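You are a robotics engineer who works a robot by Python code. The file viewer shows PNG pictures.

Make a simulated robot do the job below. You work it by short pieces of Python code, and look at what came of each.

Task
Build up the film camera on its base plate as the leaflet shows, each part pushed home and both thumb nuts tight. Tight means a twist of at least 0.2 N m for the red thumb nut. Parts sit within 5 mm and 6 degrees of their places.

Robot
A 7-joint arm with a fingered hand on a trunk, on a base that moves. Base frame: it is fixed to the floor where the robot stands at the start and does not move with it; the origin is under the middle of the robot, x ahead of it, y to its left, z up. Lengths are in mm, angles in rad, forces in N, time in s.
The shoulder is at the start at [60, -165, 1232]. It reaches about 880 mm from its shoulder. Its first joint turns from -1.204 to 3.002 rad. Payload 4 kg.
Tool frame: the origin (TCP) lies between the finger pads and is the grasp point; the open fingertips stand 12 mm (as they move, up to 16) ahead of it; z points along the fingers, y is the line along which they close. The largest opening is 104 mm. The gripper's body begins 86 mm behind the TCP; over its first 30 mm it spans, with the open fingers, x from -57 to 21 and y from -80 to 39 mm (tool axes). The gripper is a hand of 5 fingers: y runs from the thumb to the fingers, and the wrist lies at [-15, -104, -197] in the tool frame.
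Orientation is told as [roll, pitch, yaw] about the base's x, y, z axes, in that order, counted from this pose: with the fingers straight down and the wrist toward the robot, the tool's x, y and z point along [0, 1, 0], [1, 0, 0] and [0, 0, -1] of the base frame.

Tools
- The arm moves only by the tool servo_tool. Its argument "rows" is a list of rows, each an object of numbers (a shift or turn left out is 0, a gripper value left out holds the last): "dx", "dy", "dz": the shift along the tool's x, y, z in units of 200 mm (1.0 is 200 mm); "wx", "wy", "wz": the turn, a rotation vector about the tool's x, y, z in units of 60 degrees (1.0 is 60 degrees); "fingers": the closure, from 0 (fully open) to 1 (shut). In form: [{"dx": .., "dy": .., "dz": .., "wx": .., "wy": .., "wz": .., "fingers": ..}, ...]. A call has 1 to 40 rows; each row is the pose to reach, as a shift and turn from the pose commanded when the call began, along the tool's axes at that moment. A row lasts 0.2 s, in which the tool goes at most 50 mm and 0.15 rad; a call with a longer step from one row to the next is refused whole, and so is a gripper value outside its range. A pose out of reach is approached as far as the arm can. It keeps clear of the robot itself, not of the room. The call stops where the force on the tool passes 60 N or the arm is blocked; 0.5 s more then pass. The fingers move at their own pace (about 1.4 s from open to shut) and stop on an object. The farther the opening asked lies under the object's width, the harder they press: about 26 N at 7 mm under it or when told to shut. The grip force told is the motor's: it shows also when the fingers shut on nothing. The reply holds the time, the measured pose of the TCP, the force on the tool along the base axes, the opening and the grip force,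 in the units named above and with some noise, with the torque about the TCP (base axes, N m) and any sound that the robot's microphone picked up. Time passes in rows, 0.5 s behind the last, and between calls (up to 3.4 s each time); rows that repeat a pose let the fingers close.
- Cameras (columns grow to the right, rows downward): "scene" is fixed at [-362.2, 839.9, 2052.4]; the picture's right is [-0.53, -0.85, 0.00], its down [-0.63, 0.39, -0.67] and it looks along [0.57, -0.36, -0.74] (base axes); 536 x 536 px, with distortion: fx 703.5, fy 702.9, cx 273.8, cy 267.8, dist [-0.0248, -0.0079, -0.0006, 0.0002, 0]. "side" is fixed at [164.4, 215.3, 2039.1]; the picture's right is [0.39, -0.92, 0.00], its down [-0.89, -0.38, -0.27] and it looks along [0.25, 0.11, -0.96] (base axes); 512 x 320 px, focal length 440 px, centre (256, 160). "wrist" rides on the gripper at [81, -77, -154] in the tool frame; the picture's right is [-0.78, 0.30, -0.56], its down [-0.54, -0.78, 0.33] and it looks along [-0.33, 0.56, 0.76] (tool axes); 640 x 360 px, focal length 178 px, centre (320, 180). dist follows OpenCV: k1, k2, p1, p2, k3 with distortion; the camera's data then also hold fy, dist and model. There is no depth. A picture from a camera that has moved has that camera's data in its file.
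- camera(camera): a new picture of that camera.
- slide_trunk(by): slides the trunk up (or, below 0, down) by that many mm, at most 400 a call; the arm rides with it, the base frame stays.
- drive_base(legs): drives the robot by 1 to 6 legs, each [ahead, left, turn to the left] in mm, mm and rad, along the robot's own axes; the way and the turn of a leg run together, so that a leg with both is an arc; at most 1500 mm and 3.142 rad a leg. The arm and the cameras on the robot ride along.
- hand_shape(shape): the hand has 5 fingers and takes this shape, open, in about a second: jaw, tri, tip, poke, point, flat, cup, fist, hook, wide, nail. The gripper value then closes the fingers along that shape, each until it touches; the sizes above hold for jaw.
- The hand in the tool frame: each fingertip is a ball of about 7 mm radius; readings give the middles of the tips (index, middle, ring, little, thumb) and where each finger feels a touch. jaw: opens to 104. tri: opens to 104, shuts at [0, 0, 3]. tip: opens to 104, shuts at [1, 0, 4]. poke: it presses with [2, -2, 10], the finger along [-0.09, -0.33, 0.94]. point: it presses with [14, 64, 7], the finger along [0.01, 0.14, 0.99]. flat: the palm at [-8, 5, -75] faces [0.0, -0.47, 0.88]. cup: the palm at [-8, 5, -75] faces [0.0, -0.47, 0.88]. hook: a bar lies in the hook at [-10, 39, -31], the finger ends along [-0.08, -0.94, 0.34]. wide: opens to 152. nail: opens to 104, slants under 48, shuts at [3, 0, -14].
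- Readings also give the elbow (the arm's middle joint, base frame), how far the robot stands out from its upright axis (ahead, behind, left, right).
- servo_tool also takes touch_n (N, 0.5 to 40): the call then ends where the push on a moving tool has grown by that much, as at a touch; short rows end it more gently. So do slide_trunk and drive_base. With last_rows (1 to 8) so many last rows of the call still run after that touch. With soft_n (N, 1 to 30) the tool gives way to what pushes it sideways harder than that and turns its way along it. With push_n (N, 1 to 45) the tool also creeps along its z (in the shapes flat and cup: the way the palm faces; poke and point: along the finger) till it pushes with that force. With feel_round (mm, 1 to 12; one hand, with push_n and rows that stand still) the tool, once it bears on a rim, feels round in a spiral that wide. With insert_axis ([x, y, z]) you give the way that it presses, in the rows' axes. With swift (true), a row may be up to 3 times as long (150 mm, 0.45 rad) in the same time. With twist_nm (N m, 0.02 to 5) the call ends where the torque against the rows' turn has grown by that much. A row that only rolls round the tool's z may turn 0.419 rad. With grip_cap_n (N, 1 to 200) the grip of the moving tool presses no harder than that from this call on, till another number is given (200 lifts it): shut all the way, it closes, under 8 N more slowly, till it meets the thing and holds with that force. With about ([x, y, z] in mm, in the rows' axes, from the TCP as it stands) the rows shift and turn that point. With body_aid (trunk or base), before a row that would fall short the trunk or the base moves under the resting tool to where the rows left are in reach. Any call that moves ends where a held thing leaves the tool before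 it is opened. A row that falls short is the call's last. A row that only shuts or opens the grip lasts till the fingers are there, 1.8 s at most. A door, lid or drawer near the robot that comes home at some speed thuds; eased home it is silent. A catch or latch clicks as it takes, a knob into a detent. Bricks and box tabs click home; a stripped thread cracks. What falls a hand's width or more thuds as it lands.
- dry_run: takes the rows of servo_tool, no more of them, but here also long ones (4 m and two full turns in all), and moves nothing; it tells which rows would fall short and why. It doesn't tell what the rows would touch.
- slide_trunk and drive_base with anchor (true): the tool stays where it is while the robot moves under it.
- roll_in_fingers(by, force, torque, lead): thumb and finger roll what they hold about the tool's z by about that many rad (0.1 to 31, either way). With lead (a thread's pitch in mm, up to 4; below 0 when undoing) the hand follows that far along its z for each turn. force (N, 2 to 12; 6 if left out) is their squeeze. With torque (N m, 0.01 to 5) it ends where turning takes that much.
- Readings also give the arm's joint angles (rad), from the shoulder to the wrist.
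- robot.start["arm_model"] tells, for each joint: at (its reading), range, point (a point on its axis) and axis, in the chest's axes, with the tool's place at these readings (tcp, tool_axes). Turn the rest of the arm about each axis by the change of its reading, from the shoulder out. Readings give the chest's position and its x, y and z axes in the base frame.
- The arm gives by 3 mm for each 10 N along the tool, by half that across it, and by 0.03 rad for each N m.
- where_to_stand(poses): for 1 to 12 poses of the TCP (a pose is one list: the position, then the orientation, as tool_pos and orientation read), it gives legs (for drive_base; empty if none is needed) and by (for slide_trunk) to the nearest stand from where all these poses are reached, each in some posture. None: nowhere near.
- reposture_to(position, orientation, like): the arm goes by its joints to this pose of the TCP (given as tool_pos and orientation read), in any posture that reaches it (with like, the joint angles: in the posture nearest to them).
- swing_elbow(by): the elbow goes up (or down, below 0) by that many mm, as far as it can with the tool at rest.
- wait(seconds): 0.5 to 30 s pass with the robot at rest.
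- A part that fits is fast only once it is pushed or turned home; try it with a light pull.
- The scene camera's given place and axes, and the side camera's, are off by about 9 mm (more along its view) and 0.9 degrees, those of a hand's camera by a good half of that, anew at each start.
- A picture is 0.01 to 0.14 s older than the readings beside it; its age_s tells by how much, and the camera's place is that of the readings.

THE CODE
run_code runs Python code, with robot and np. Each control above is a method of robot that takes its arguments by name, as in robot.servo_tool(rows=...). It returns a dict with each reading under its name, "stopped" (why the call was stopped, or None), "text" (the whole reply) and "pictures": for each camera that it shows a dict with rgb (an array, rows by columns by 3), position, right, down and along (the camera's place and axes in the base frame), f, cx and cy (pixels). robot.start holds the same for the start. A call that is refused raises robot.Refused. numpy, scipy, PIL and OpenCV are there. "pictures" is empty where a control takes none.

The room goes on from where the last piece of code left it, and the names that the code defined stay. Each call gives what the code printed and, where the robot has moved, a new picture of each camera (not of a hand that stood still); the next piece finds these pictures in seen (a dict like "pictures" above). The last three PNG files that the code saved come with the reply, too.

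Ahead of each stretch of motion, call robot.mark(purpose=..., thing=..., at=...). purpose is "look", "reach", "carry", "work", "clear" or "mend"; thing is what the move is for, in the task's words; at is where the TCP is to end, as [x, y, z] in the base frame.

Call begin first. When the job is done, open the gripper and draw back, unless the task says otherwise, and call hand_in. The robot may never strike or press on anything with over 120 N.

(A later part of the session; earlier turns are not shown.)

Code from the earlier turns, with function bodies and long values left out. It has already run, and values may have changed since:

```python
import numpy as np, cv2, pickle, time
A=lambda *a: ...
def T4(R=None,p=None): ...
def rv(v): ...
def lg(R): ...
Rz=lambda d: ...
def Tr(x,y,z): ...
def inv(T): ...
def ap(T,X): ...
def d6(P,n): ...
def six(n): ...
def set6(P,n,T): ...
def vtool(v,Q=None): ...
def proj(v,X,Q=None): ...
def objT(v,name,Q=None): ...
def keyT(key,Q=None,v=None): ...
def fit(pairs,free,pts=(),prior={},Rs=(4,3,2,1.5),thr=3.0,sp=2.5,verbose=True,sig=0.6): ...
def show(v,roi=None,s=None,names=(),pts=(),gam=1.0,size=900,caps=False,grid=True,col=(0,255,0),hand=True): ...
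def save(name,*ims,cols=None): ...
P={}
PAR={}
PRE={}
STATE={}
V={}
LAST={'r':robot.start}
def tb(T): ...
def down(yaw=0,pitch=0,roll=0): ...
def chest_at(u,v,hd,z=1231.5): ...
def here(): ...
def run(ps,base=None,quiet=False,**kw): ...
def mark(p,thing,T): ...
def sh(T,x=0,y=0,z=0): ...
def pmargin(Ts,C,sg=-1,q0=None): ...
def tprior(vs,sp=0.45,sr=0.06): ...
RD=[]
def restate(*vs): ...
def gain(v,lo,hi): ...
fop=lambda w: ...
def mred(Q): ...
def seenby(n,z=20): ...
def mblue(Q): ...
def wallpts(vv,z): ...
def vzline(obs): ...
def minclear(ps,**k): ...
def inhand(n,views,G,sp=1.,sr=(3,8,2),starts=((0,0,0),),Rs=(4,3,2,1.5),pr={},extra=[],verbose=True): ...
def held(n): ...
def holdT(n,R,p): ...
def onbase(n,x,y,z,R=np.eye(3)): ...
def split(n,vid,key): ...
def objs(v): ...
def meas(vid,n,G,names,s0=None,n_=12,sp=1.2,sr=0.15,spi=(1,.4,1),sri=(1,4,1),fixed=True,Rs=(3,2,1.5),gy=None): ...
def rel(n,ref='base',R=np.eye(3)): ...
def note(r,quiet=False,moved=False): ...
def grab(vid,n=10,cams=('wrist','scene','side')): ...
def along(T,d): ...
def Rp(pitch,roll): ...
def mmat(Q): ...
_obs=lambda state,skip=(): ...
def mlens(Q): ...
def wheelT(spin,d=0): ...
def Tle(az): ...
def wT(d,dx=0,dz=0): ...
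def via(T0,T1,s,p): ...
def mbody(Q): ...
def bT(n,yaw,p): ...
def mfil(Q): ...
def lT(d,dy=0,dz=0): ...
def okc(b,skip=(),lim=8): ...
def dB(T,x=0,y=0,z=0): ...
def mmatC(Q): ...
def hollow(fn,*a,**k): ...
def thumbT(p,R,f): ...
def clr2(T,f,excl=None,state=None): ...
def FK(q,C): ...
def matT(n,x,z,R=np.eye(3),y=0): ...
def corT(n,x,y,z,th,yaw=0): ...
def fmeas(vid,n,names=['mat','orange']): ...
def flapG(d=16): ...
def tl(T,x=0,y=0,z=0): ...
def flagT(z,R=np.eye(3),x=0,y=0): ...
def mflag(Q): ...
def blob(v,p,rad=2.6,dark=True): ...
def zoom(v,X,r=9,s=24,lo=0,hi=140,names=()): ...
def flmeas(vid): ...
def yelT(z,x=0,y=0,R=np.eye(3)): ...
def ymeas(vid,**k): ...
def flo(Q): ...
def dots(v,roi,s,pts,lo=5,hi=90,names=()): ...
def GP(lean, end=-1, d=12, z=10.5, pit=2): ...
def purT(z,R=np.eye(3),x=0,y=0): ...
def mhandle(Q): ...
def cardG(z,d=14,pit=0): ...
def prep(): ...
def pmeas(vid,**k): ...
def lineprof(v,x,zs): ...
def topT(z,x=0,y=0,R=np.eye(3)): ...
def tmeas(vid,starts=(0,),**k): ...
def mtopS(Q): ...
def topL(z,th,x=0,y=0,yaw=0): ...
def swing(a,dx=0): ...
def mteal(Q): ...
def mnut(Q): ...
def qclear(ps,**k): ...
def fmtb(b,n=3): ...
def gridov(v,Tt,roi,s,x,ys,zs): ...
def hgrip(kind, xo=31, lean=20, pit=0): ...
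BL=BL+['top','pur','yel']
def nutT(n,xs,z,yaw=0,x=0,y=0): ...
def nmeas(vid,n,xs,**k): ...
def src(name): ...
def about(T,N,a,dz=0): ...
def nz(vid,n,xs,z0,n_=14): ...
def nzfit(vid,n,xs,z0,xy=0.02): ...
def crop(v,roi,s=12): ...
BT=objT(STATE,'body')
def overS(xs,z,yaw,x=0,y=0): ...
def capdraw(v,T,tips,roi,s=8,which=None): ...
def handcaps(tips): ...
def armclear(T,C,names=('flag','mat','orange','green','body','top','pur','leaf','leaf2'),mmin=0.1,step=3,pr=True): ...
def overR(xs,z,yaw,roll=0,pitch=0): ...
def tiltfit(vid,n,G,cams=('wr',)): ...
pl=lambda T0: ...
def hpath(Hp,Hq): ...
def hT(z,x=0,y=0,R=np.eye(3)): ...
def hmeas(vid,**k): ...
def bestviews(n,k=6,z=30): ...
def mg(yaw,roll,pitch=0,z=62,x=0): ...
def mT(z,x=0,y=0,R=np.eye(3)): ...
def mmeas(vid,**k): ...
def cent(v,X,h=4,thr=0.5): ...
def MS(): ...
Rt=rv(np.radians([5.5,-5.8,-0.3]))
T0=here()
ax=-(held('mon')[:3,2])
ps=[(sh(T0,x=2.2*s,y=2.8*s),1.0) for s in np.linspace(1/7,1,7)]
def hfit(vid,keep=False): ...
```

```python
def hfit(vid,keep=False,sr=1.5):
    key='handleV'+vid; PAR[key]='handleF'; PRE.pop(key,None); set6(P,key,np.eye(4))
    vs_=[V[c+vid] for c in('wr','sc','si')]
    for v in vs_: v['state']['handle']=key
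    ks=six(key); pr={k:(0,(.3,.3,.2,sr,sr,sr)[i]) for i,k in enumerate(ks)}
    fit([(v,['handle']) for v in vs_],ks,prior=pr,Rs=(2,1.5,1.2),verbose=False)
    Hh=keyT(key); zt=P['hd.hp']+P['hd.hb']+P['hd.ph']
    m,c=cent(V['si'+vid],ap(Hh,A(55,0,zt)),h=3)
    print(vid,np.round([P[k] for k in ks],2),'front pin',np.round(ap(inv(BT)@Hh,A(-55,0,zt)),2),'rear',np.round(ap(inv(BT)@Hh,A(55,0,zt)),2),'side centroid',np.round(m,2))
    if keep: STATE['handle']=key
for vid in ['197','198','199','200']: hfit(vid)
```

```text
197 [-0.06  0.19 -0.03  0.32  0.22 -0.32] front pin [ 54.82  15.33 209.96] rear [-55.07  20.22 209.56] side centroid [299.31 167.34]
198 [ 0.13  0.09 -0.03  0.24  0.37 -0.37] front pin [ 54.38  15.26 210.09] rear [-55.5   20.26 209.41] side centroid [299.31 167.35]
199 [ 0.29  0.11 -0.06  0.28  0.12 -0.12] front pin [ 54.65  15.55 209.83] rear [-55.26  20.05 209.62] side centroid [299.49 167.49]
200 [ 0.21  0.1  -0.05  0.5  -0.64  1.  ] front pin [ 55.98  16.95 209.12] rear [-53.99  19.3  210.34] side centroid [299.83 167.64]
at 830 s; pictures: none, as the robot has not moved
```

```python
T0=here(); ax=-(held('mon')[:3,2])
ps=[(sh(T0,x=2.6*s,y=3.6*s),1.0) for s in np.linspace(1/8,1,8)]
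r=run(ps,push_n=1.0,insert_axis=[float(a) for a in ax])
STATE['handle']='handleV200'
w,sc,si=mmeas('201',n_=14,spi=(.6,.4,.5),sri=(2,2,2))
hfit('201',keep=True,sr=2.5)
D=inv(MS()@T4(Rz(180),(0,0,0)))@here()@held('mon'); print('mon-seat',D[:3,3],np.degrees(lg(D[:3,:3]@Rz(180).T)))
```

```text
t 831.7 stop:None | tcp [ 50.1  12.4 338.2] F [ 0.5  0.  -1.6] M [-0.01  0.    0.  ] open 16.0 grip 25.7 {'touch': [[6.8, 10.1, 2.9], [-10.7, 10.3, 3.6], None, None, [-1.0, -13.9, 2.7]]}
loc [-0.16  0.73 -0.32  0.15  0.2  -0.1 ] inhand [ 0.14 -0.25 -0.5  -0.08  0.77  0.23]
mon-seat [ 0.61  2.71 17.3 ] [ 4.56 -5.55 -1.64]
201 [ 0.24  0.1  -0.03  0.68  0.33  2.67] front pin [ 54.4   18.88 210.09] rear [-55.6   18.03 209.43] side centroid [299.35 168.46]
mon-seat [ 2.25  0.76 16.34] [ 4.66 -4.64 -3.36]
at 832 s; pictures: scene, wrist, side, a.png, b.png
```

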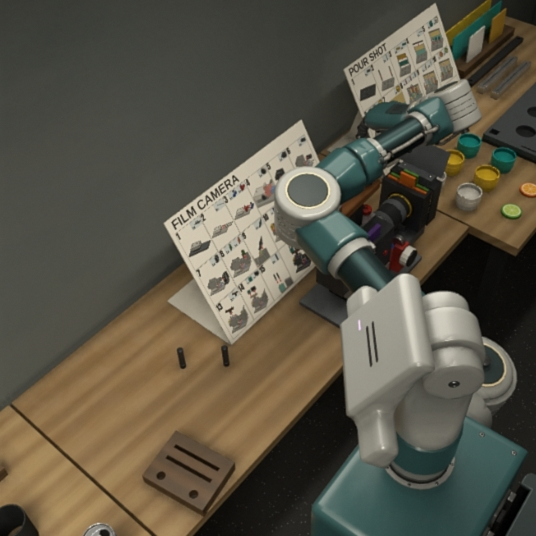

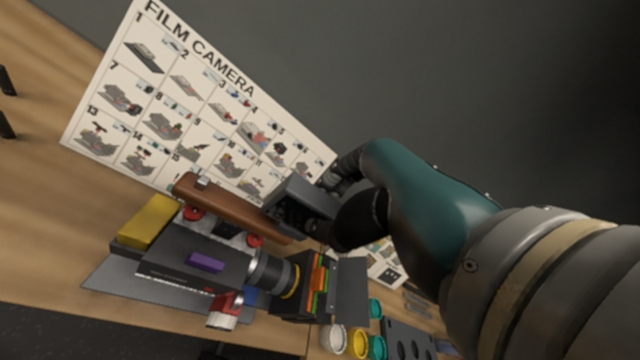

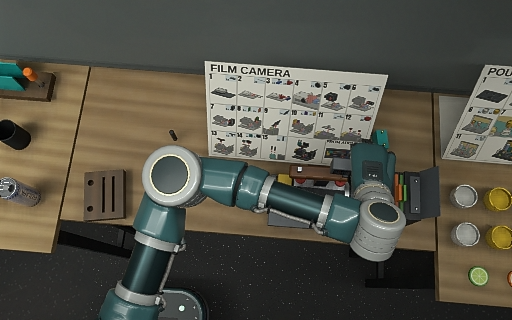

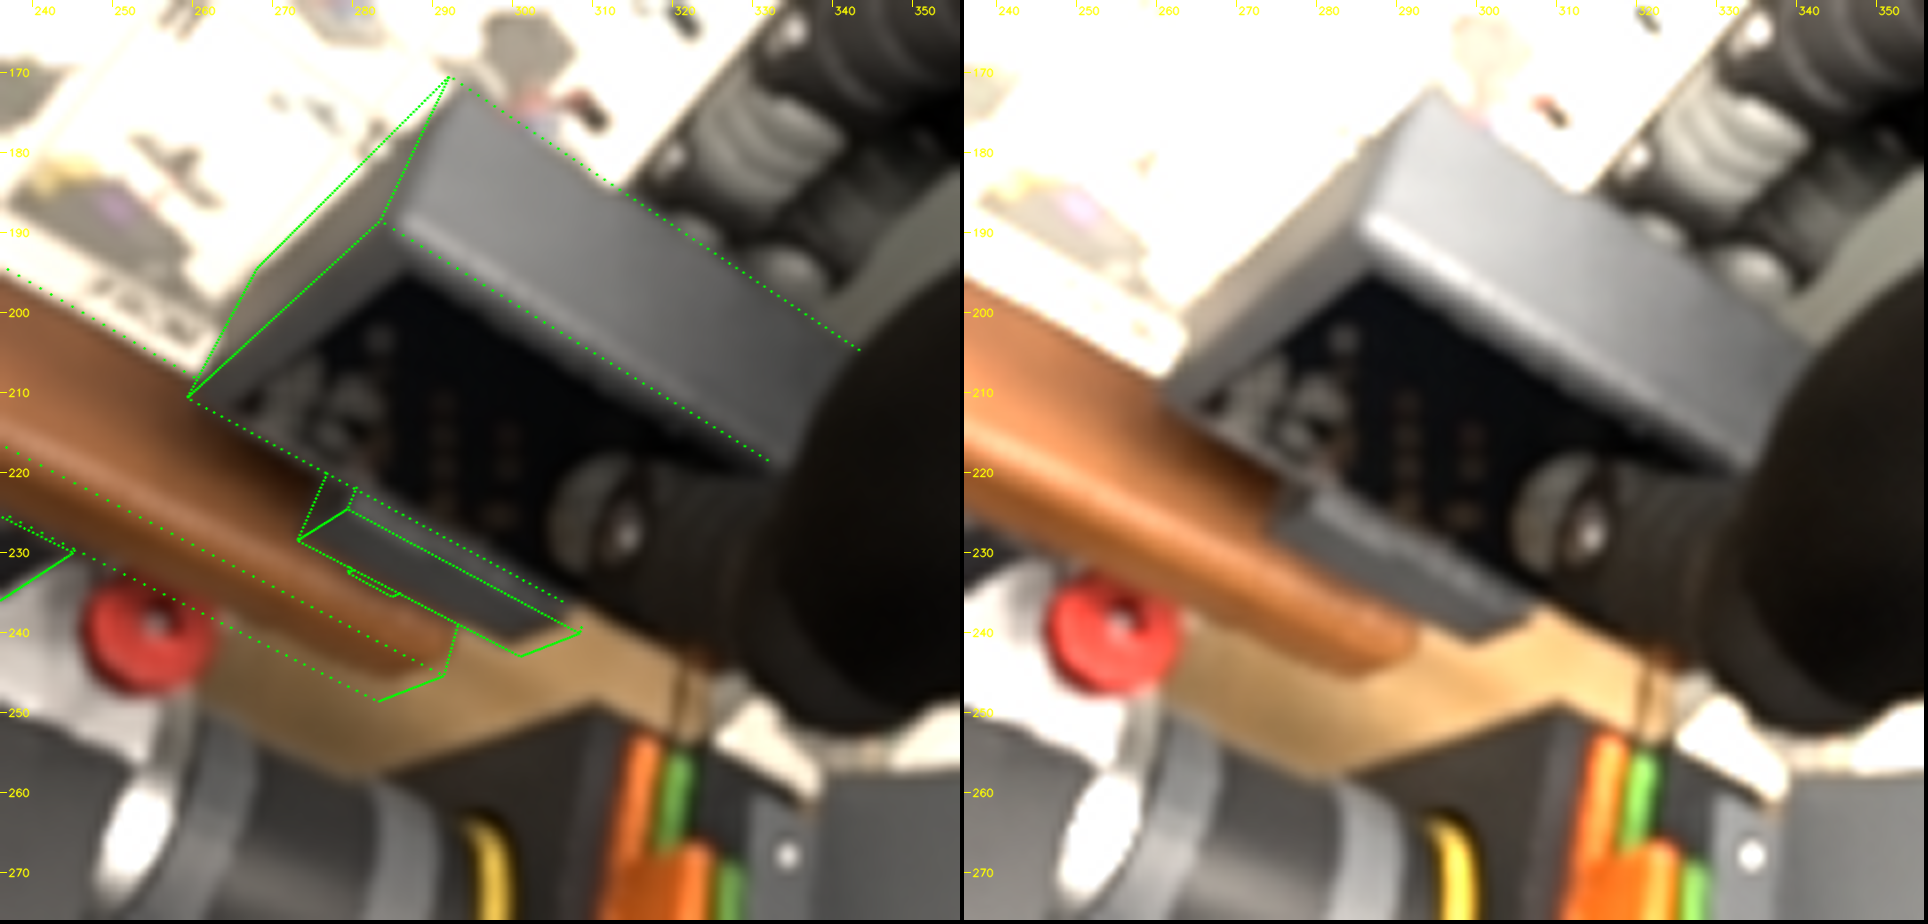

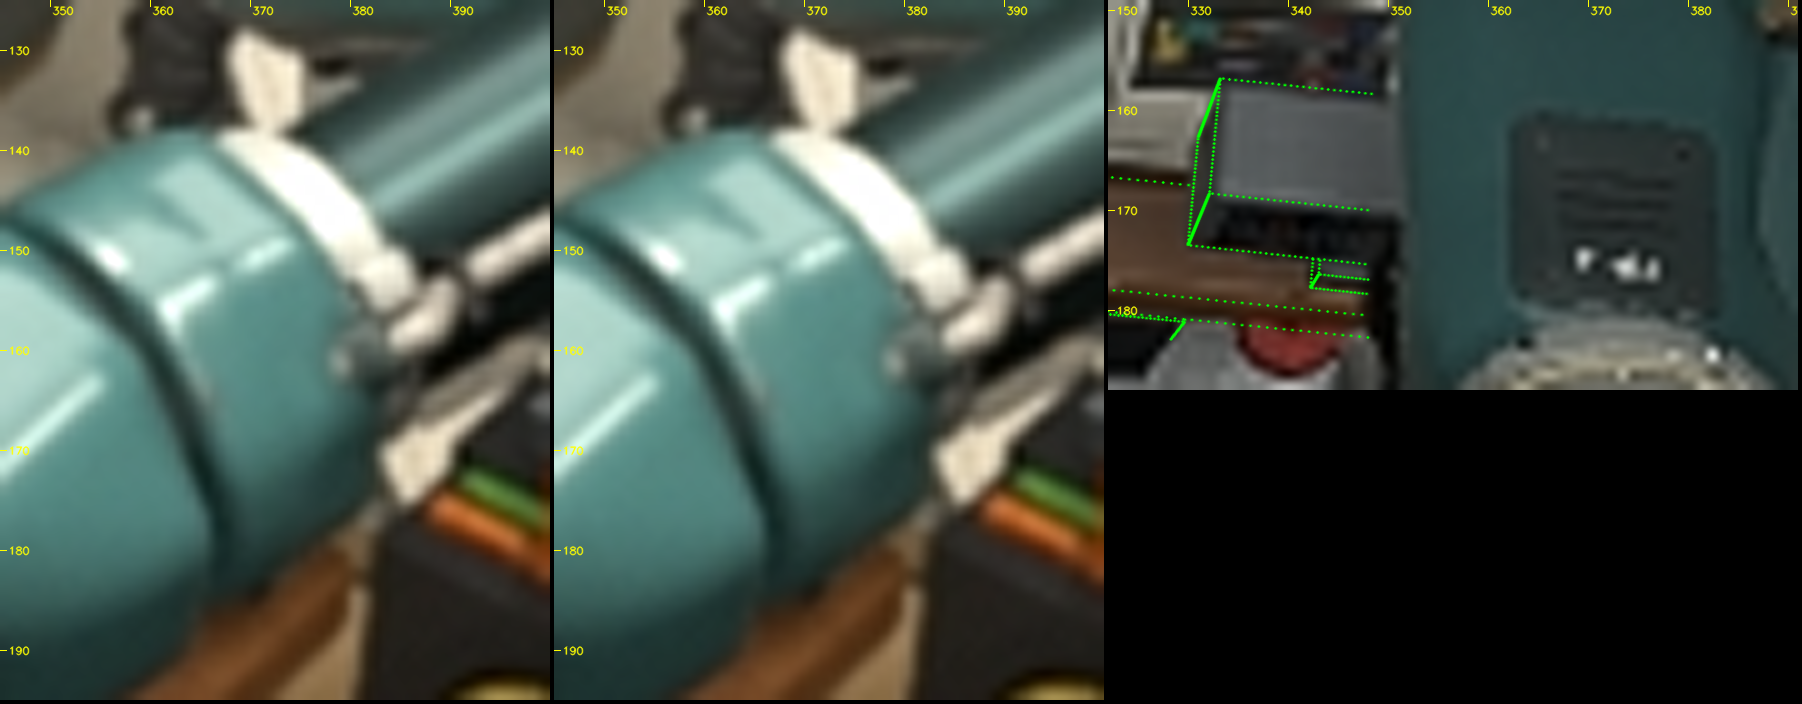

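```python
BL3=BL+['mat','orange','flag','nut1','nut2']
def jfit(vid,n,G,extra=(),spi=(.6,.4,.5),sri=(2,2,2),sh_=2.0,Rs=(3,2,1.5,1.2)):
    vs_=[V[c+vid] for c in('wr','sc','si')]; w=vs_[0]
    hk='handleV'+vid; PAR[hk]='handleF'; prev=STATE['handle']
    if prev!=hk: set6(P,hk,d6(P,prev) if prev!='handleF' else np.eye(4))
    key=n+'J'+vid; PAR[key]='tool'; PRE[key]=G; set6(P,key,np.eye(4)); STATE[n]=key; STATE['handle']=hk; restate(*vs_)
    t=tprior([w],1.5,.2); pr=dict(t); pr.update({k:(0,(tuple(spi)+tuple(sri))[i]) for i,k in enumerate(six(key))}); pr.update({k:((0,0,0,0,0,P[k])[i],(.3,.3,.2,sh_/2,sh_/2,sh_)[i]) for i,k in enumerate(six(hk))})
    fit([(w,BL3+['handle',n]+list(extra))]+[(v,['handle',n]+list(extra)) for v in vs_[1:]],list(pr),prior=pr,Rs=Rs,sp=1.8,verbose=False)
    if w['r'].get('ri')==len(RD)-1: LAST['T']=vtool(w)
    print(vid,'loc',A(*[P[k] for k in t]),'inhand',A(*[P[k] for k in six(key)]),'handle',A(*[P[k] for k in six(hk)]))
    return vs_
def mrel(w):
    S=objT(w,'handle')@Tr(P['hd.p0']+0.4,0,P['hd.hp']+P['hd.hb']); D=inv(S@T4(Rz(180),(0,0,0)))@objT(w,'mon'); print('   mon-seat',D[:3,3],np.degrees(lg(D[:3,:3]@Rz(180).T)))
G198=d6(P,'monH198')@PRE['monH198']
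for vid in ['198','199','200','201']:
    vs_=jfit(vid,'mon',G198); mrel(vs_[0])
w=vs_[0]; roi=(236,160,356,275)
save('a.png',show(gain(w,0,150),roi,s=8,names=['mon','handle']),show(gain(V['wr199'],0,150),roi,s=8,names=['mon','handle']))
```

```text
198 loc [-0.22  1.11  0.7   0.01  0.1  -0.24] inhand [ 0.09 -0.09 -0.22 -0.13  0.04 -0.06] handle [ 0.21  0.04 -0.03  0.42  0.45 -0.42]
   mon-seat [-0.62 -1.94 22.49] [ 6.05 -5.9  -0.85]
199 loc [-0.14  0.67  0.88  0.1   0.15 -0.18] inhand [ 0.4  -0.08 -0.16  0.35 -0.11 -0.25] handle [ 0.36  0.07 -0.04  0.45  0.26 -0.19]
   mon-seat [-1.09 -2.49 17.64] [ 5.19 -5.75  0.08]
200 loc [ 0.6   0.58  0.67  0.06  0.24 -0.16] inhand [ 0.51 -0.3  -0.24  1.1   0.05  0.34] handle [ 0.3   0.06 -0.06  0.54 -0.71  1.  ]
   mon-seat [-1.28 -1.66 17.87] [ 4.47 -6.51 -1.65]
201 loc [-0.05  0.39 -0.09  0.06  0.19 -0.11] inhand [ 0.28 -0.33 -0.46  0.65  0.52  0.84] handle [ 0.35  0.18 -0.04  0.5   0.27  2.74]
   mon-seat [ 2.93  1.3  15.98] [ 4.84 -5.04 -3.82]
at 832 s; pictures: a.png
```

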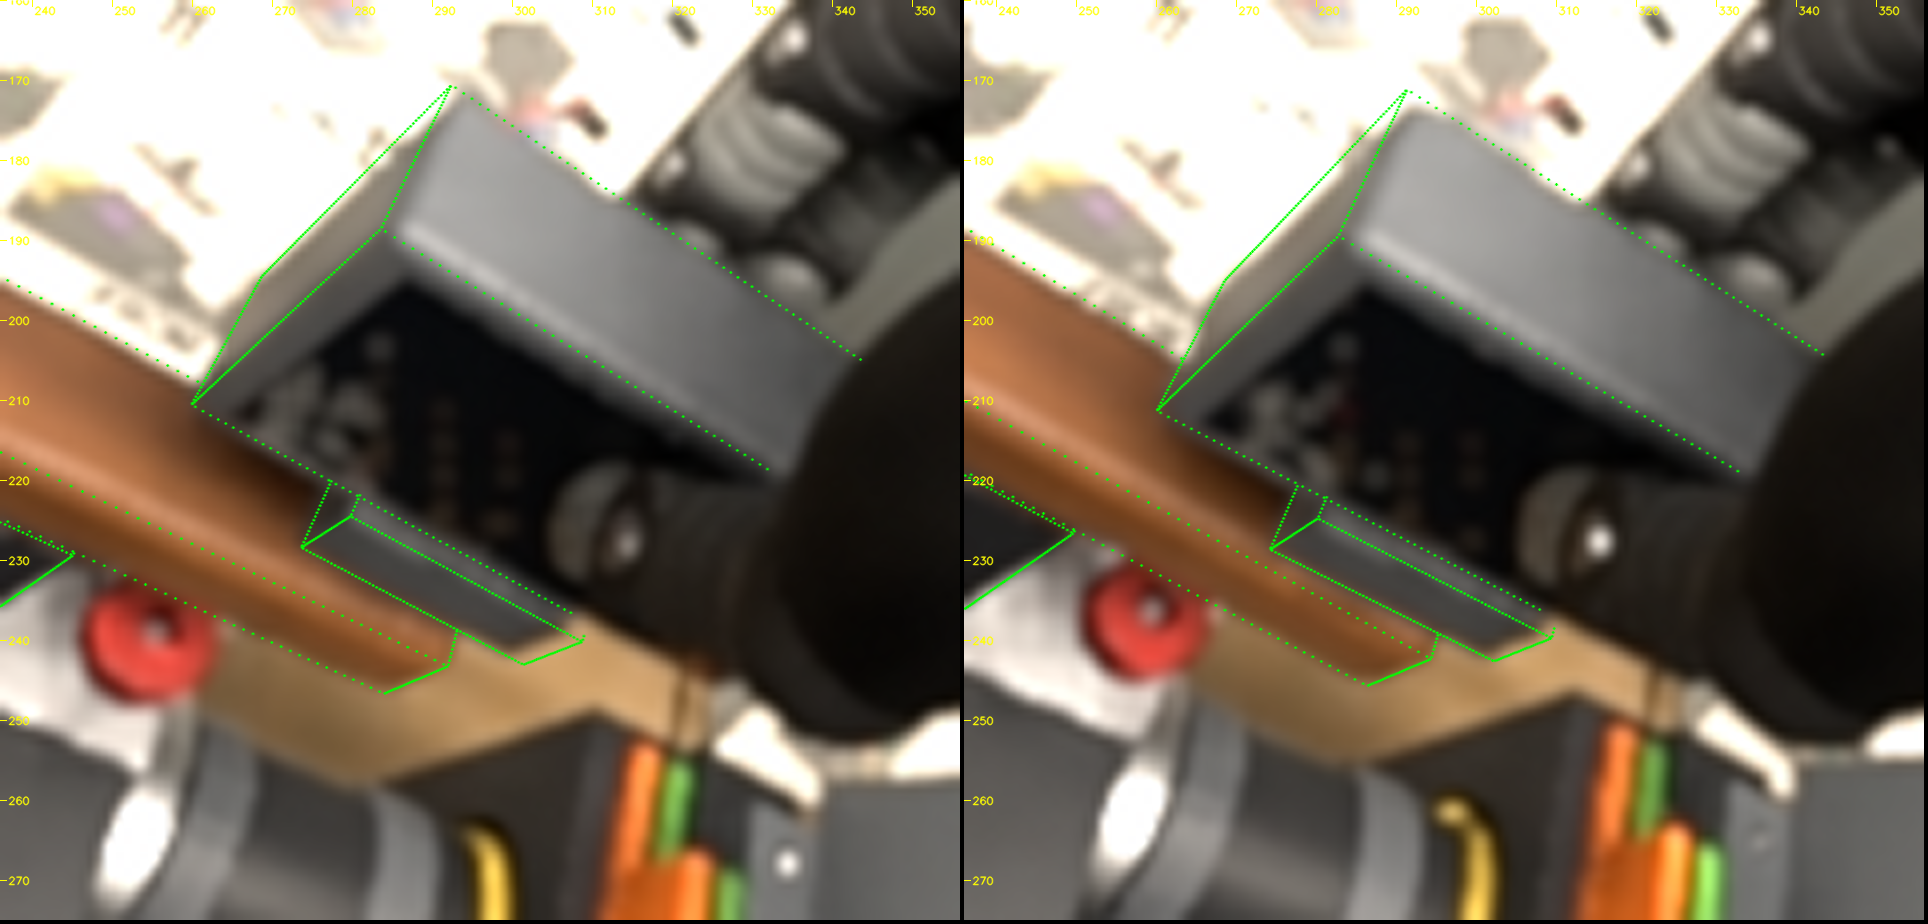

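```python
w0=np.radians([4.84,-5.04,-3.0])
ps=[(mT(z,2.7-0.9*(1-k),1.2-0.4*(1-k),rv(w0*k)),1.0) for z,k in [(15.6,0.8),(15.0,0.55),(14.2,0.3),(13.2,0.1),(12,0),(10.5,0),(8.8,0),(7,0),(5.3,0),(3.8,0),(2.5,0),(1.3,0),(0.3,0),(-0.7,0),(-1.5,0)]]
r=run(ps,touch_n=2.5)
w,sc,si=grab('202',14)
vs_=jfit('202','mon',held('mon').copy(),sri=(2.5,2.5,2.5)); mrel(w)
def mshow(w,sc,si):
    c=np.ravel(proj(w,ap(MS(),A(0,0,30))[None]))[:2].astype(int); roi=(c[0]-65,c[1]-60,c[0]+55,c[1]+55)
    save('a.png',show(gain(w,0,170),roi,s=8,names=['mon','handle']),show(gain(w,0,110),roi,s=8))
mshow(w,sc,si)
```

```text
t 835.0 stop:stopped in row 14: the force on the tool changed by as much as was asked; the commanded pose now lies on the row's line, as far along as the tool got | tcp [ 54.7  16.3 326.5] F [0.3 0.4 0.3] M [-0.02 -0.02  0.  ] open 16.0 grip 25.9 {'touch': [[6.7, 9.7, 3.2], [-9.2, 10.4, 3.5], None, None, [-2.0, -14.1, 3.6]], 'stopped in row 14': "the force on the tool changed by as much as was asked; the commanded pose now lies on the row's line, as far along as the tool got"}
202 loc [ 0.27  1.08  0.7   0.09  0.23 -0.19] inhand [-1.17  0.15 -0.21 -1.09  1.1  -1.8 ] handle [ 0.16  0.25 -0.07  0.69  0.47  2.7 ]
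   mon-seat [1.43 2.76 2.31] [1.61 0.99 1.83]
at 835 s; pictures: scene, wrist, side, a.png
```

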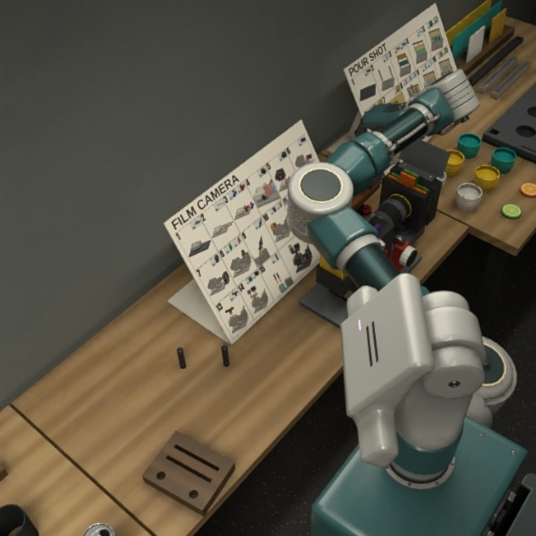

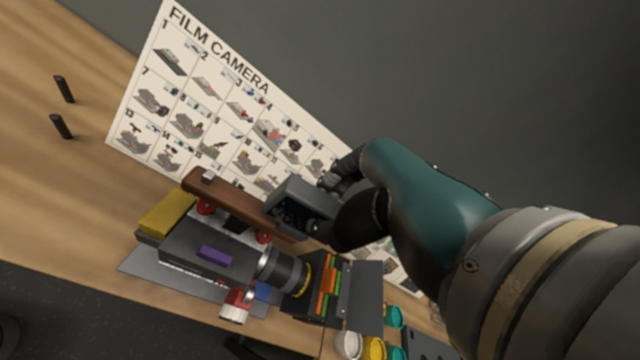

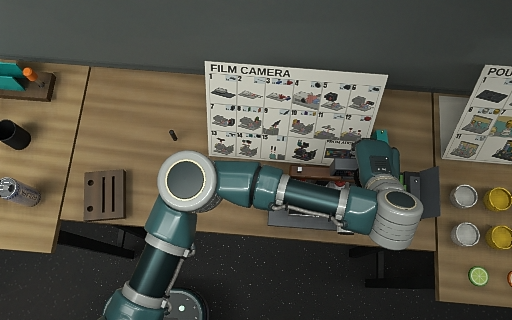

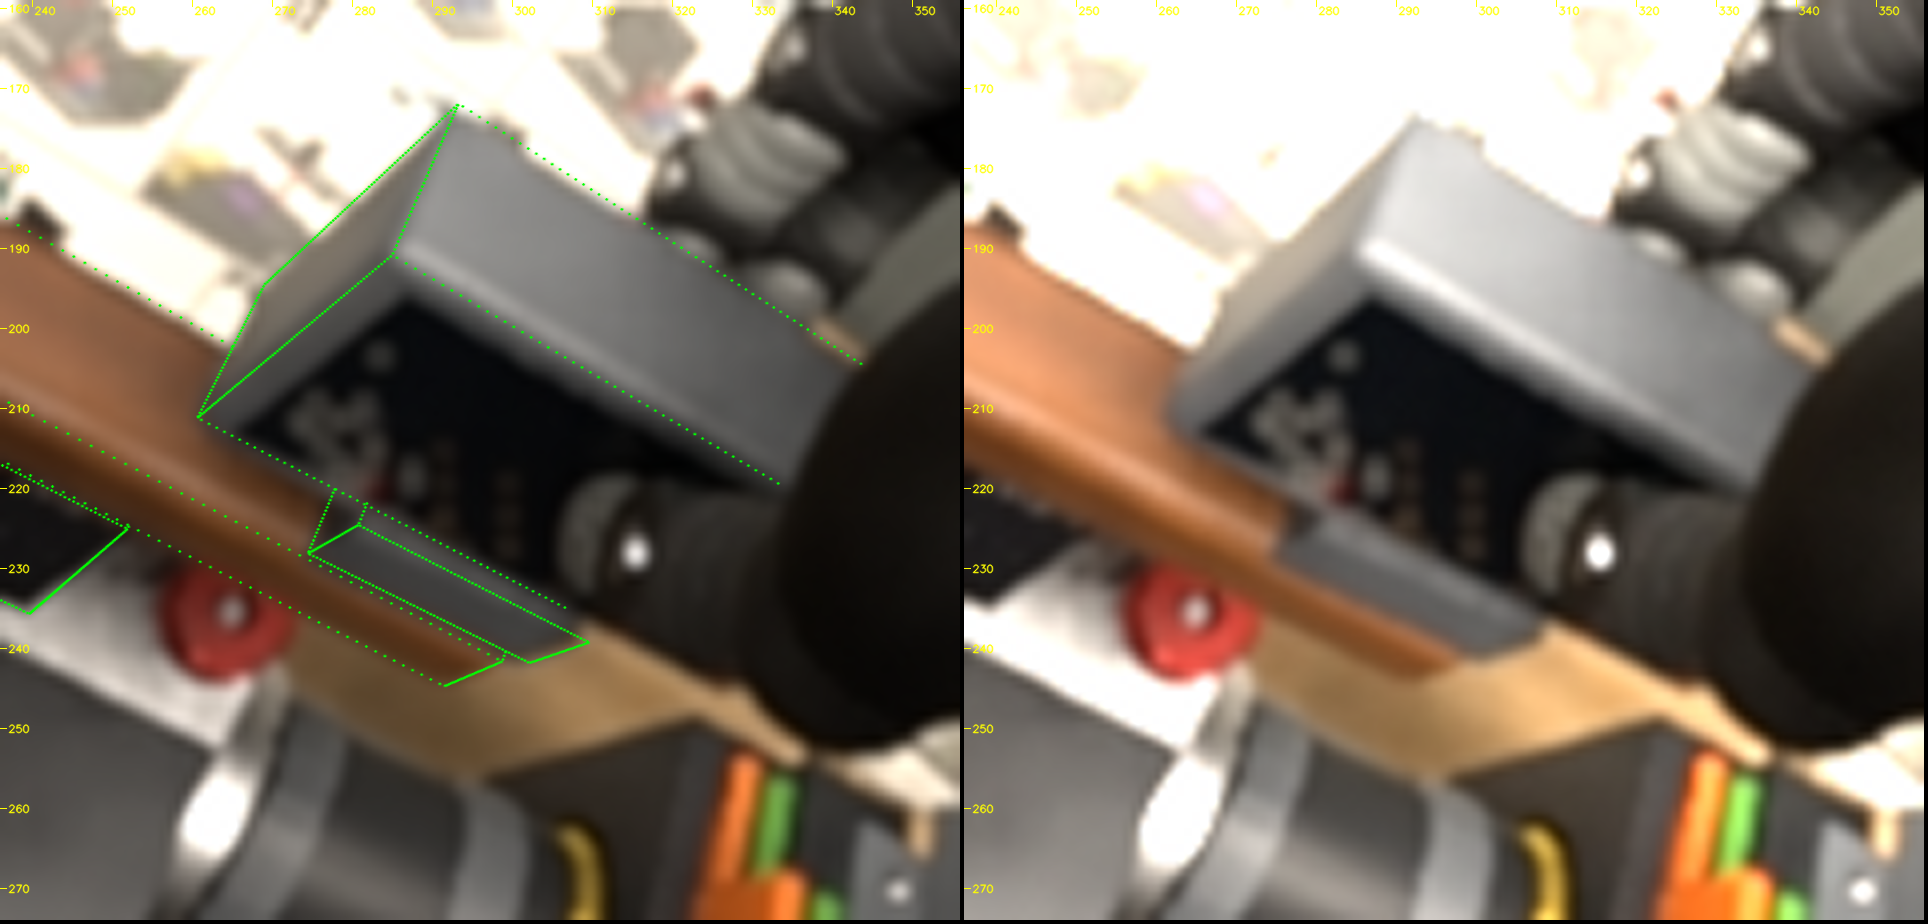

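```python
T0=here()
ps=[(sh(T0,z=-z),1.0) for z in np.arange(1,10,1.0)]
mark('work','monitor',ps[3][0])
r=run(ps,touch_n=11)
w,sc,si=grab('203',14)
vs_=jfit('203','mon',held('mon').copy(),spi=(1,1,2),sri=(2.5,2.5,2.5)); mrel(w); mshow(w,sc,si)
```

```text
t 837.3 stop:stopped in row 9: the force on the tool changed by as much as was asked; the commanded pose now lies on the row's line, as far along as the tool got | tcp [ 55.6  17.2 324.9] F [1.2 0.2 2.3] M [-0.03  0.02 -0.02] open 16.1 grip 26.1 {'touch': [[7.3, 10.2, 3.3], [-11.1, 9.5, 3.0], None, None, [-1.3, -14.1, 3.3]], 'stopped in row 9': "the force on the tool changed by as much as was asked; the commanded pose now lies on the row's line, as far along as the tool got"}
203 loc [ 0.32  0.75  0.61  0.03  0.19 -0.14] inhand [-0.22  0.13 -0.27  0.53  1.03 -0.66] handle [ 0.21  0.25 -0.09  0.55  0.04  2.61]
   mon-seat [1.46 2.47 2.19] [1.08 1.37 2.68]
at 837 s; pictures: scene, wrist, side, a.png
```

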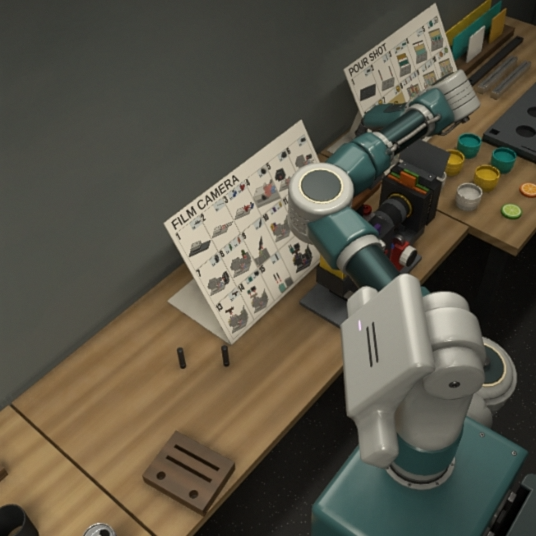

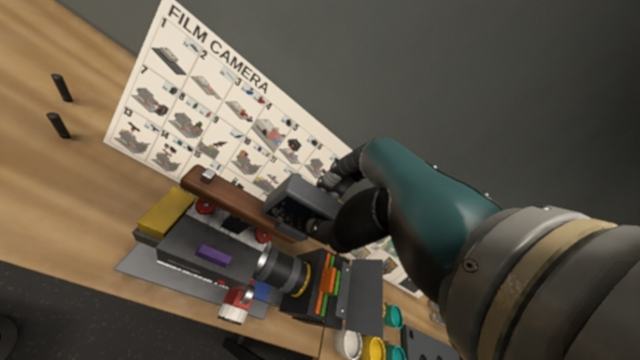

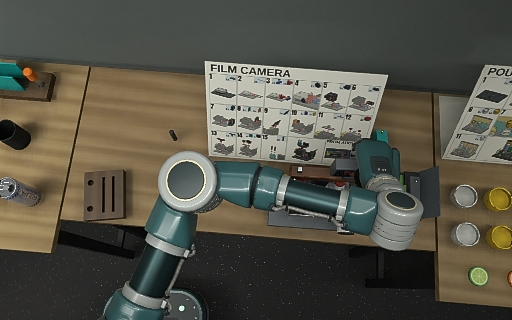

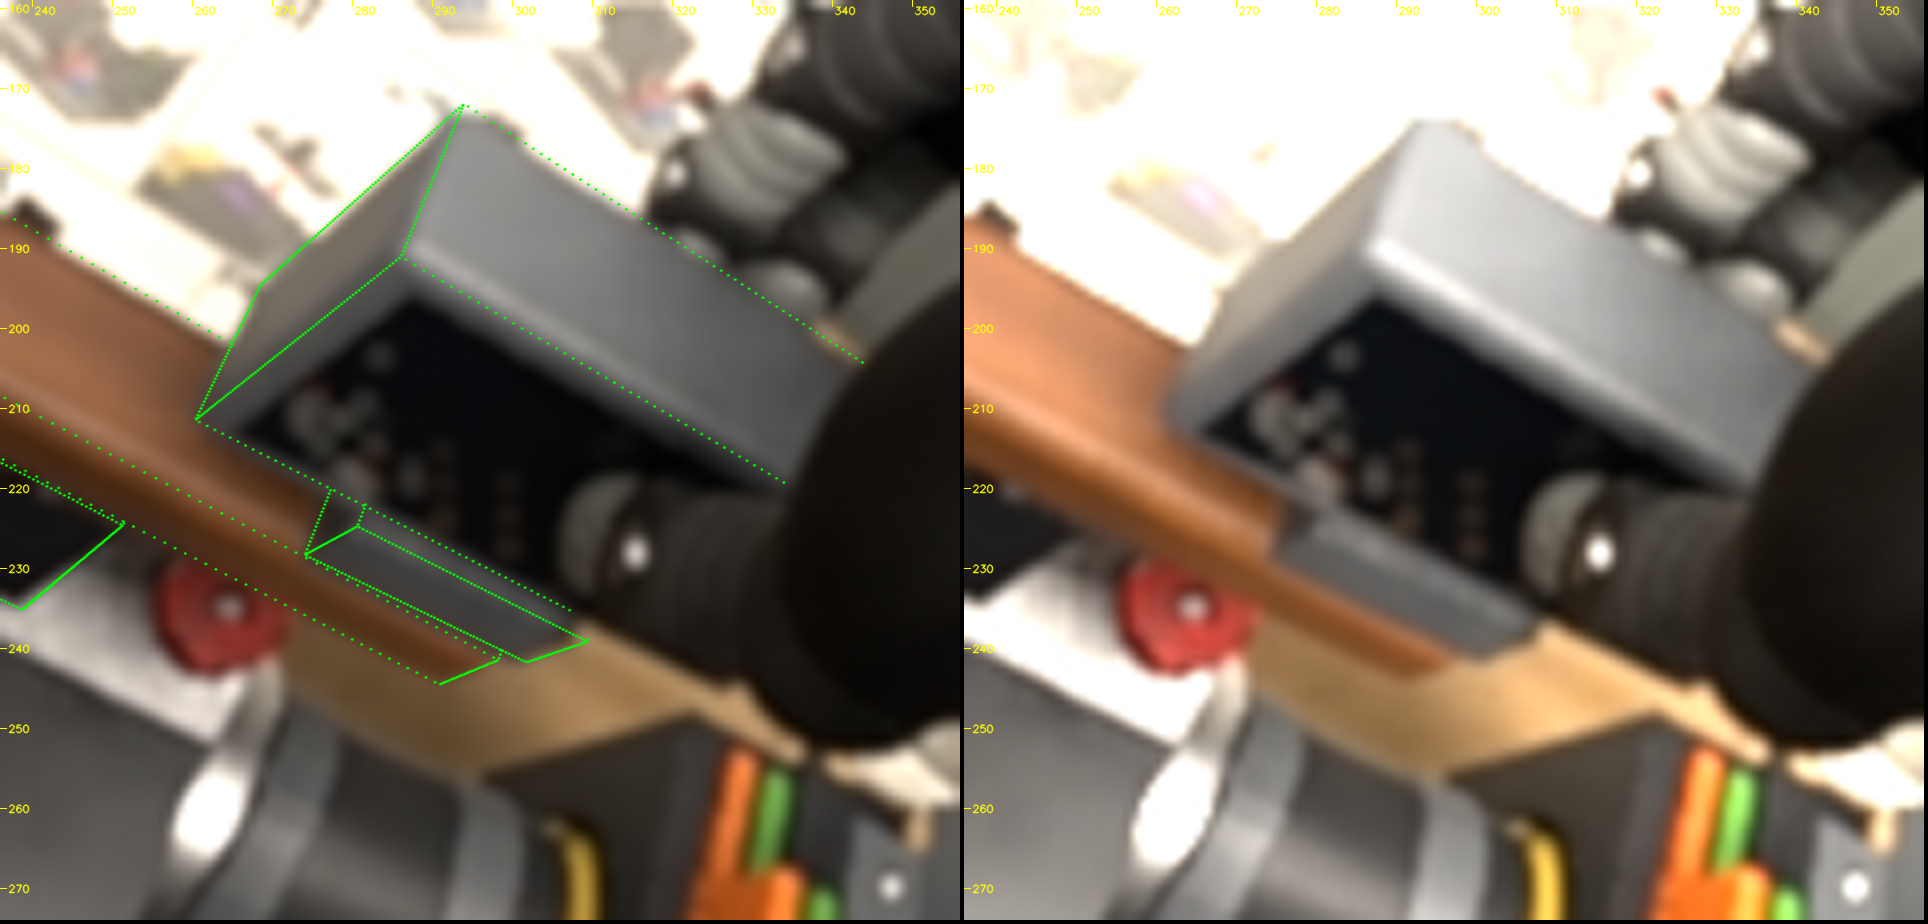

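```python
T0=here()
ps=[(sh(T0,z=-z),1.0) for z in np.arange(2,15,1.5)]
r=run(ps,touch_n=17); print(r['text'][-400:])
w,sc,si=grab('204',14)
vs_=jfit('204','mon',held('mon').copy(),spi=(1,1,3),sri=(2.5,2.5,2.5)); mrel(w); mshow(w,sc,si)
```

```text
t 839.5 stop:stopped in row 8: the force on the tool changed by as much as was asked; the commanded pose now lies on the row's line, as far along as the tool got | tcp [ 56.5  16.7 325.1] F [1.7 0.9 4.5] M [-0.08 -0.01  0.02] open 16.2 grip 25.8 {'touch': [[7.1, 9.6, 3.0], [-9.8, 10.9, 3.3], None, None, [-1.0, -13.9, 3.7]], 'stopped in row 8': "the force on the tool changed by as much as was asked; the commanded pose now lies on the row's line, as far along as the tool got"}
el left (down, up): [-767.0, 143.0]
robot x, y, heading: [-175.8, 509.0, 0.357]
stands out: [509.0, 240.0, 240.0, 648.0]
chest position: [-173.9, 506.1, 1273.0]
chest axes: [[0.9377, 0.3475, -0.0021], [-0.3475, 0.9377, 0.0034], [0.0032, -0.0025, 1.0]]
stopped in row 8: the force on the tool changed by as much as was asked; the commanded pose now lies on the row's line, as far along as the tool got
204 loc [ 0.9   0.56  1.04  0.14  0.22 -0.23] inhand [ 0.32  0.25 -0.41  0.25 -0.17  0.92] handle [ 0.18  0.14 -0.1   0.6   0.17  1.98]
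   mon-seat [1.69 2.52 2.14] [0.89 1.44 2.28]
at 839 s; pictures: scene, wrist, side, a.png
```

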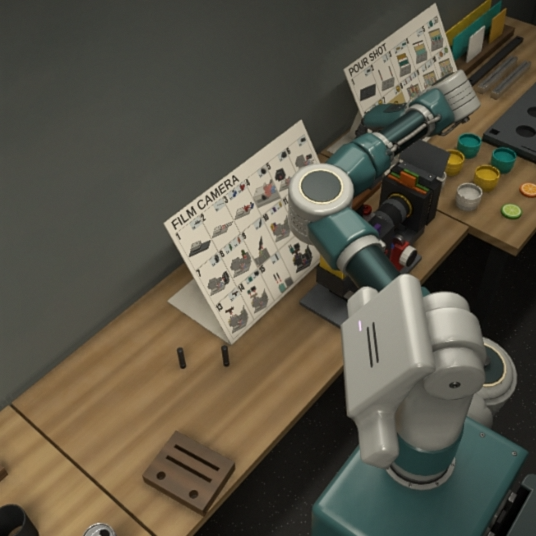

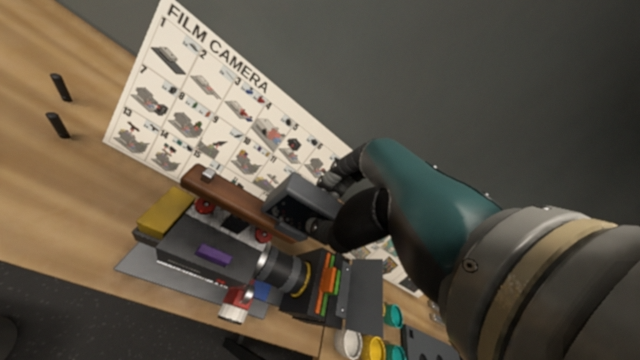

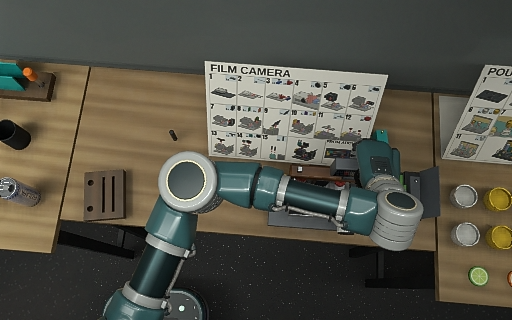

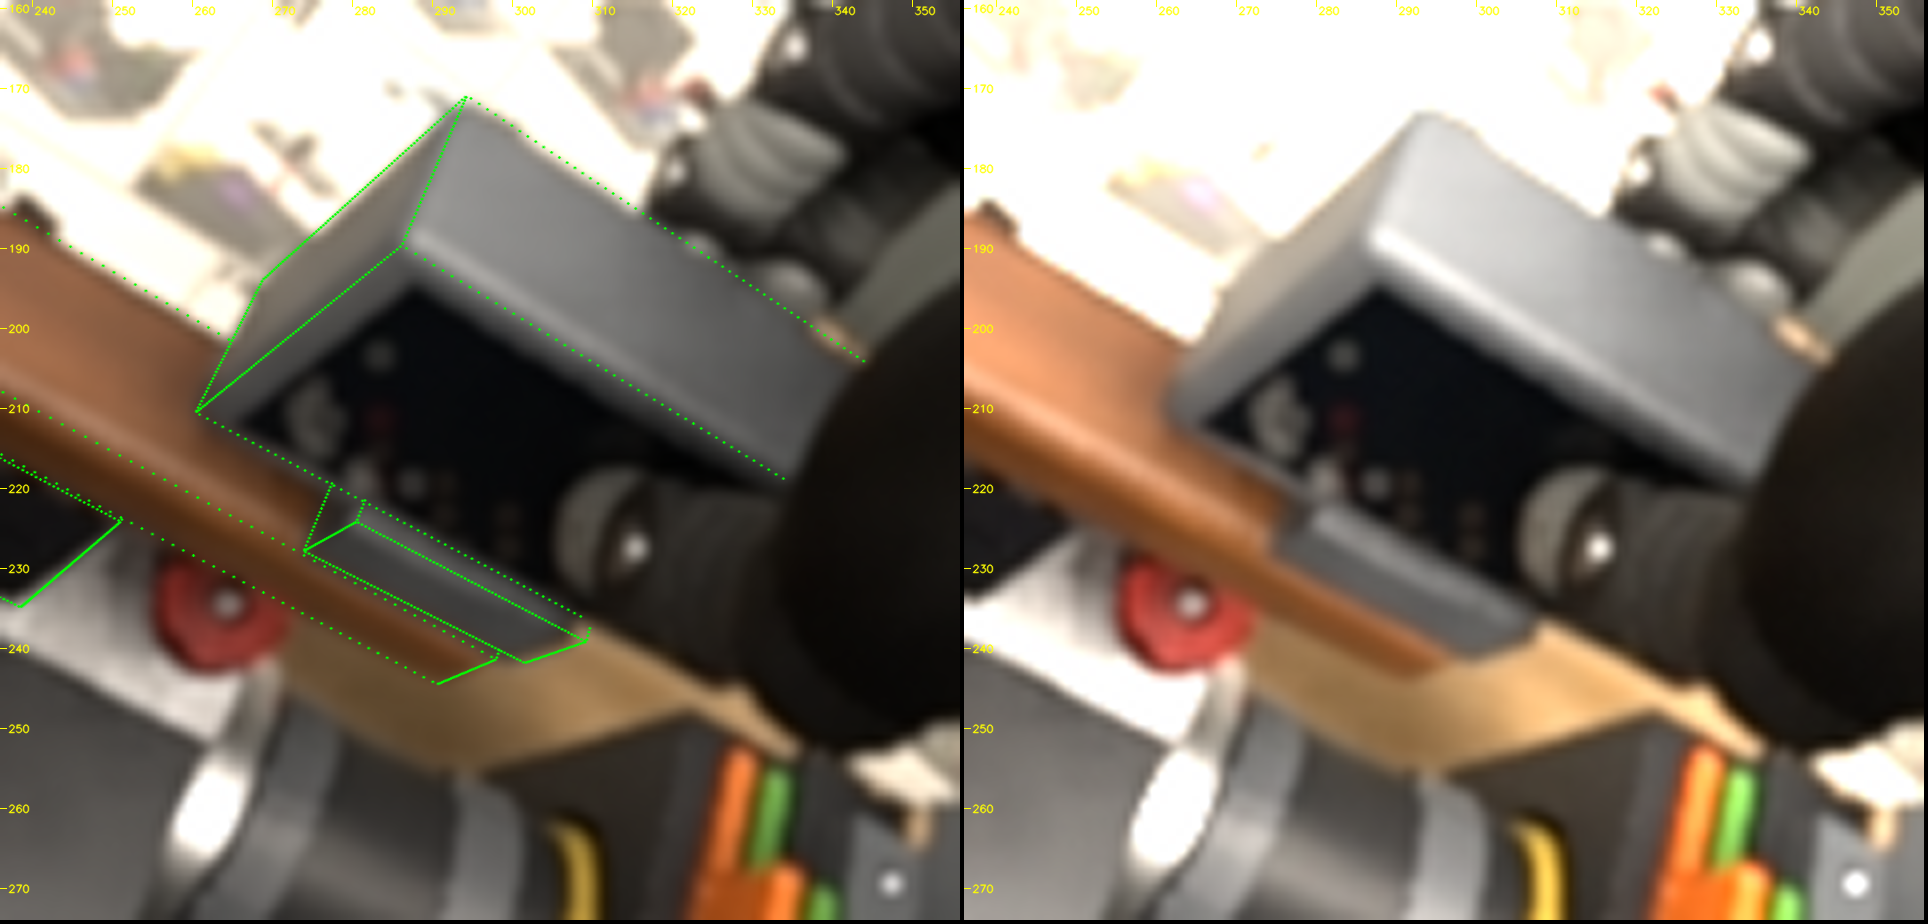

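```python
D=inv(objT(STATE,'handle'))@here()@held('mon'); PAR['monF']='@handle'; PRE['monF']=D; set6(P,'monF',np.eye(4)); STATE['mon']='monF'
def TS(): return objT(STATE,'handle')@Tr(P['hd.p1'],0,P['hd.hp']+P['hd.hb'])@T4(Rz(180),(0,0,0))
Tl0=objT(STATE,'teal'); print(np.round(tb(Tl0),2)[:3])
for yaw in (0,180):
  for roll in (-15,0,15):
   for pitch in (0,):
    G_=T4(down(yaw,pitch,roll),(0,0,44)); T=Tl0@G_; Tq=TS()@T4(Rz(-yaw),(0,0,0))@G_
    out=[]
    for u in (-100,-50,0,50):
      for v in (-430,-460):
        Cc=chest_at(u,v,92,1275); o=armclear(T,Cc,names=('flag','mat','mon','handle','leaf','leaf2'),step=2,pr=False,mmin=0.2)
        out.append((round(min(pmargin([T],Cc),pmargin([Tq,sh(Tq,z=35)],Cc)),2),u,v,round(min([x[1] for x in o])) if o else None))
    print(yaw,roll,fmtb(qclear([(sh(T,z=z),fop(44)) for z in (120,80,40,0)],skip=('teal',),arm=False,lim=40)),'| place',fmtb(qclear([(sh(Tq,z=z),fop(44)) for z in (30,0)],skip=('teal',),arm=False,lim=40)),sorted(out)[::-1][:4])
```

```text
[[ -0.13  -0.99   0.   182.6 ]
 [  0.99  -0.13   0.   174.94]
 [  0.     0.     1.     0.  ]]
0 -15 leaf -10(mid), flag 12(cam), mat 28(cam) | place handle 24(idx), mon 33(lit) [(np.float64(0.55), 0, -460, 6), (np.float64(0.5), 0, -430, 18), (np.float64(0.48), 50, -460, 20), (np.float64(0.47), 50, -430, 31)]
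0 0 leaf -7(mid), table 32(mid), stand 33(mid) | place mon 17(lit), handle 26(idx) [(np.float64(0.49), 50, -430, 13), (np.float64(0.38), 0, -430, -26), (np.float64(0.29), -50, -430, -35), (np.float64(0.27), 50, -460, -32)]
0 15 leaf -9(mid), table 30(mid), stand 31(mid) | place mon 3(lit), handle 25(mid) [(np.float64(0.09), 50, -430, None), (np.float64(0.03), 0, -430, None), (np.float64(-0.05), -50, -430, None), (np.float64(-0.15), 50, -460, None)]
180 -15 leaf -15(wrist), table 31(idx), stand 35(thumb) | place handle 24(idx), mon 33(lit) [(np.float64(0.39), 0, -430, -8), (np.float64(0.38), -50, -430, -8), (np.float64(0.36), 50, -430, -8), (np.float64(0.35), -100, -460, -43)]
180 0 leaf -19(cam), table 32(mid), stand 35(thumb) | place mon 17(lit), handle 26(idx) [(np.float64(0.47), 0, -460, -23), (np.float64(0.46), 50, -460, -14), (np.float64(0.44), 50, -430, -8), (np.float64(0.38), 0, -430, -5)]
180 15 leaf -6(thumb), mon 22(wjoint), handle 29(wjoint) | place mon 3(lit), handle 25(mid) [(np.float64(0.38), 50, -460, -40), (np.float64(0.37), 0, -460, -45), (np.float64(0.32), 50, -430, -33), (np.float64(0.3), -50, -460, -32)]
at 839 s; pictures: none, as the robot has not moved
```

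```python
for roll in (-25,-18,-12):
   for pitch in (8,14,20):
    G_=T4(down(0,pitch,roll),(0,0,43)); T=Tl0@G_; Tq=TS()@G_
    out=[]
    for u in (-50,0,50,100):
      for v in (-430,-460):
        Cc=chest_at(u,v,92,1275); o=armclear(T,Cc,names=('flag','mat','mon','handle','leaf','leaf2'),step=2,pr=False,mmin=0.2)
        out.append((round(float(pmargin([T],Cc)),2),round(float(pmargin([Tq,sh(Tq,z=35)],Cc)),2),u,v,round(min([x[1] for x in o])) if o else None))
    out.sort(key=lambda o:-min(o[0],o[1]))
    app=[(sh(T,z=z,x=0.25*max(0,z-25)),fop(39)) for z in (140,100,70,40,20,0)]
    print(roll,pitch,fmtb(qclear(app,skip=('teal',),arm=False,lim=40)),'| place',fmtb(qclear([(sh(Tq,z=z),fop(39)) for z in (30,0)],skip=('teal',),arm=False,lim=40)),out[:3])
```

```text
-25 8 leaf -6(mid), table 30(thumb), stand 35(idx) | place handle 22(thumb) [(0.55, 0.45, -50, -460, 9), (0.68, 0.44, 0, -460, 13), (0.83, 0.43, 0, -430, 25)]
-25 14 leaf -3(mid), table 27(thumb), stand 38(idx) | place handle 20(thumb) [(0.58, 0.42, 0, -460, 31), (0.7, 0.41, 0, -430, 43), (0.44, 0.4, -50, -460, 22)]
-25 20 leaf 2(mid), table 24(thumb) | place handle 17(thumb) [(0.48, 0.38, 0, -460, 45), (0.57, 0.34, 0, -430, 59), (0.33, 0.35, -50, -460, 30)]
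-18 8 leaf -3(mid), table 29(thumb), stand 36(idx) | place handle 22(thumb), mon 36(lit) [(0.53, 0.52, 0, -460, -31), (0.76, 0.44, 0, -430, 44), (0.62, 0.41, 50, -460, 45)]
-18 14 leaf -2(mid), table 27(thumb), stand 39(idx) | place handle 20(thumb), mon 37(lit) [(0.44, 0.46, 0, -460, -34), (0.66, 0.39, 0, -430, 57), (0.54, 0.39, 50, -460, -27)]
-18 20 leaf 2(mid), table 24(thumb) | place handle 17(thumb), mon 37(lit) [(0.44, 0.37, 50, -460, -29), (0.55, 0.35, 0, -430, 44), (0.33, 0.42, 0, -460, -39)]
-12 8 leaf -4(mid), table 29(thumb), stand 37(idx) | place handle 22(thumb), mon 30(lit) [(0.48, 0.49, 50, -460, -8), (0.71, 0.46, 50, -430, 48), (0.62, 0.39, 0, -430, -16)]
-12 14 leaf -0(mid), table 27(thumb), stand 39(idx) | place handle 20(thumb), mon 30(lit) [(0.63, 0.44, 50, -430, 1), (0.4, 0.45, 50, -460, -39), (0.46, 0.35, 100, -460, 42)]
-12 20 leaf 2(mid), table 24(thumb), leaf2 30(wjoint) | place handle 17(thumb), mon 30(lit) [(0.53, 0.39, 50, -430, -22), (0.38, 0.32, 100, -460, -13), (0.3, 0.43, 50, -460, -24)]
at 839 s; pictures: none, as the robot has not moved
```

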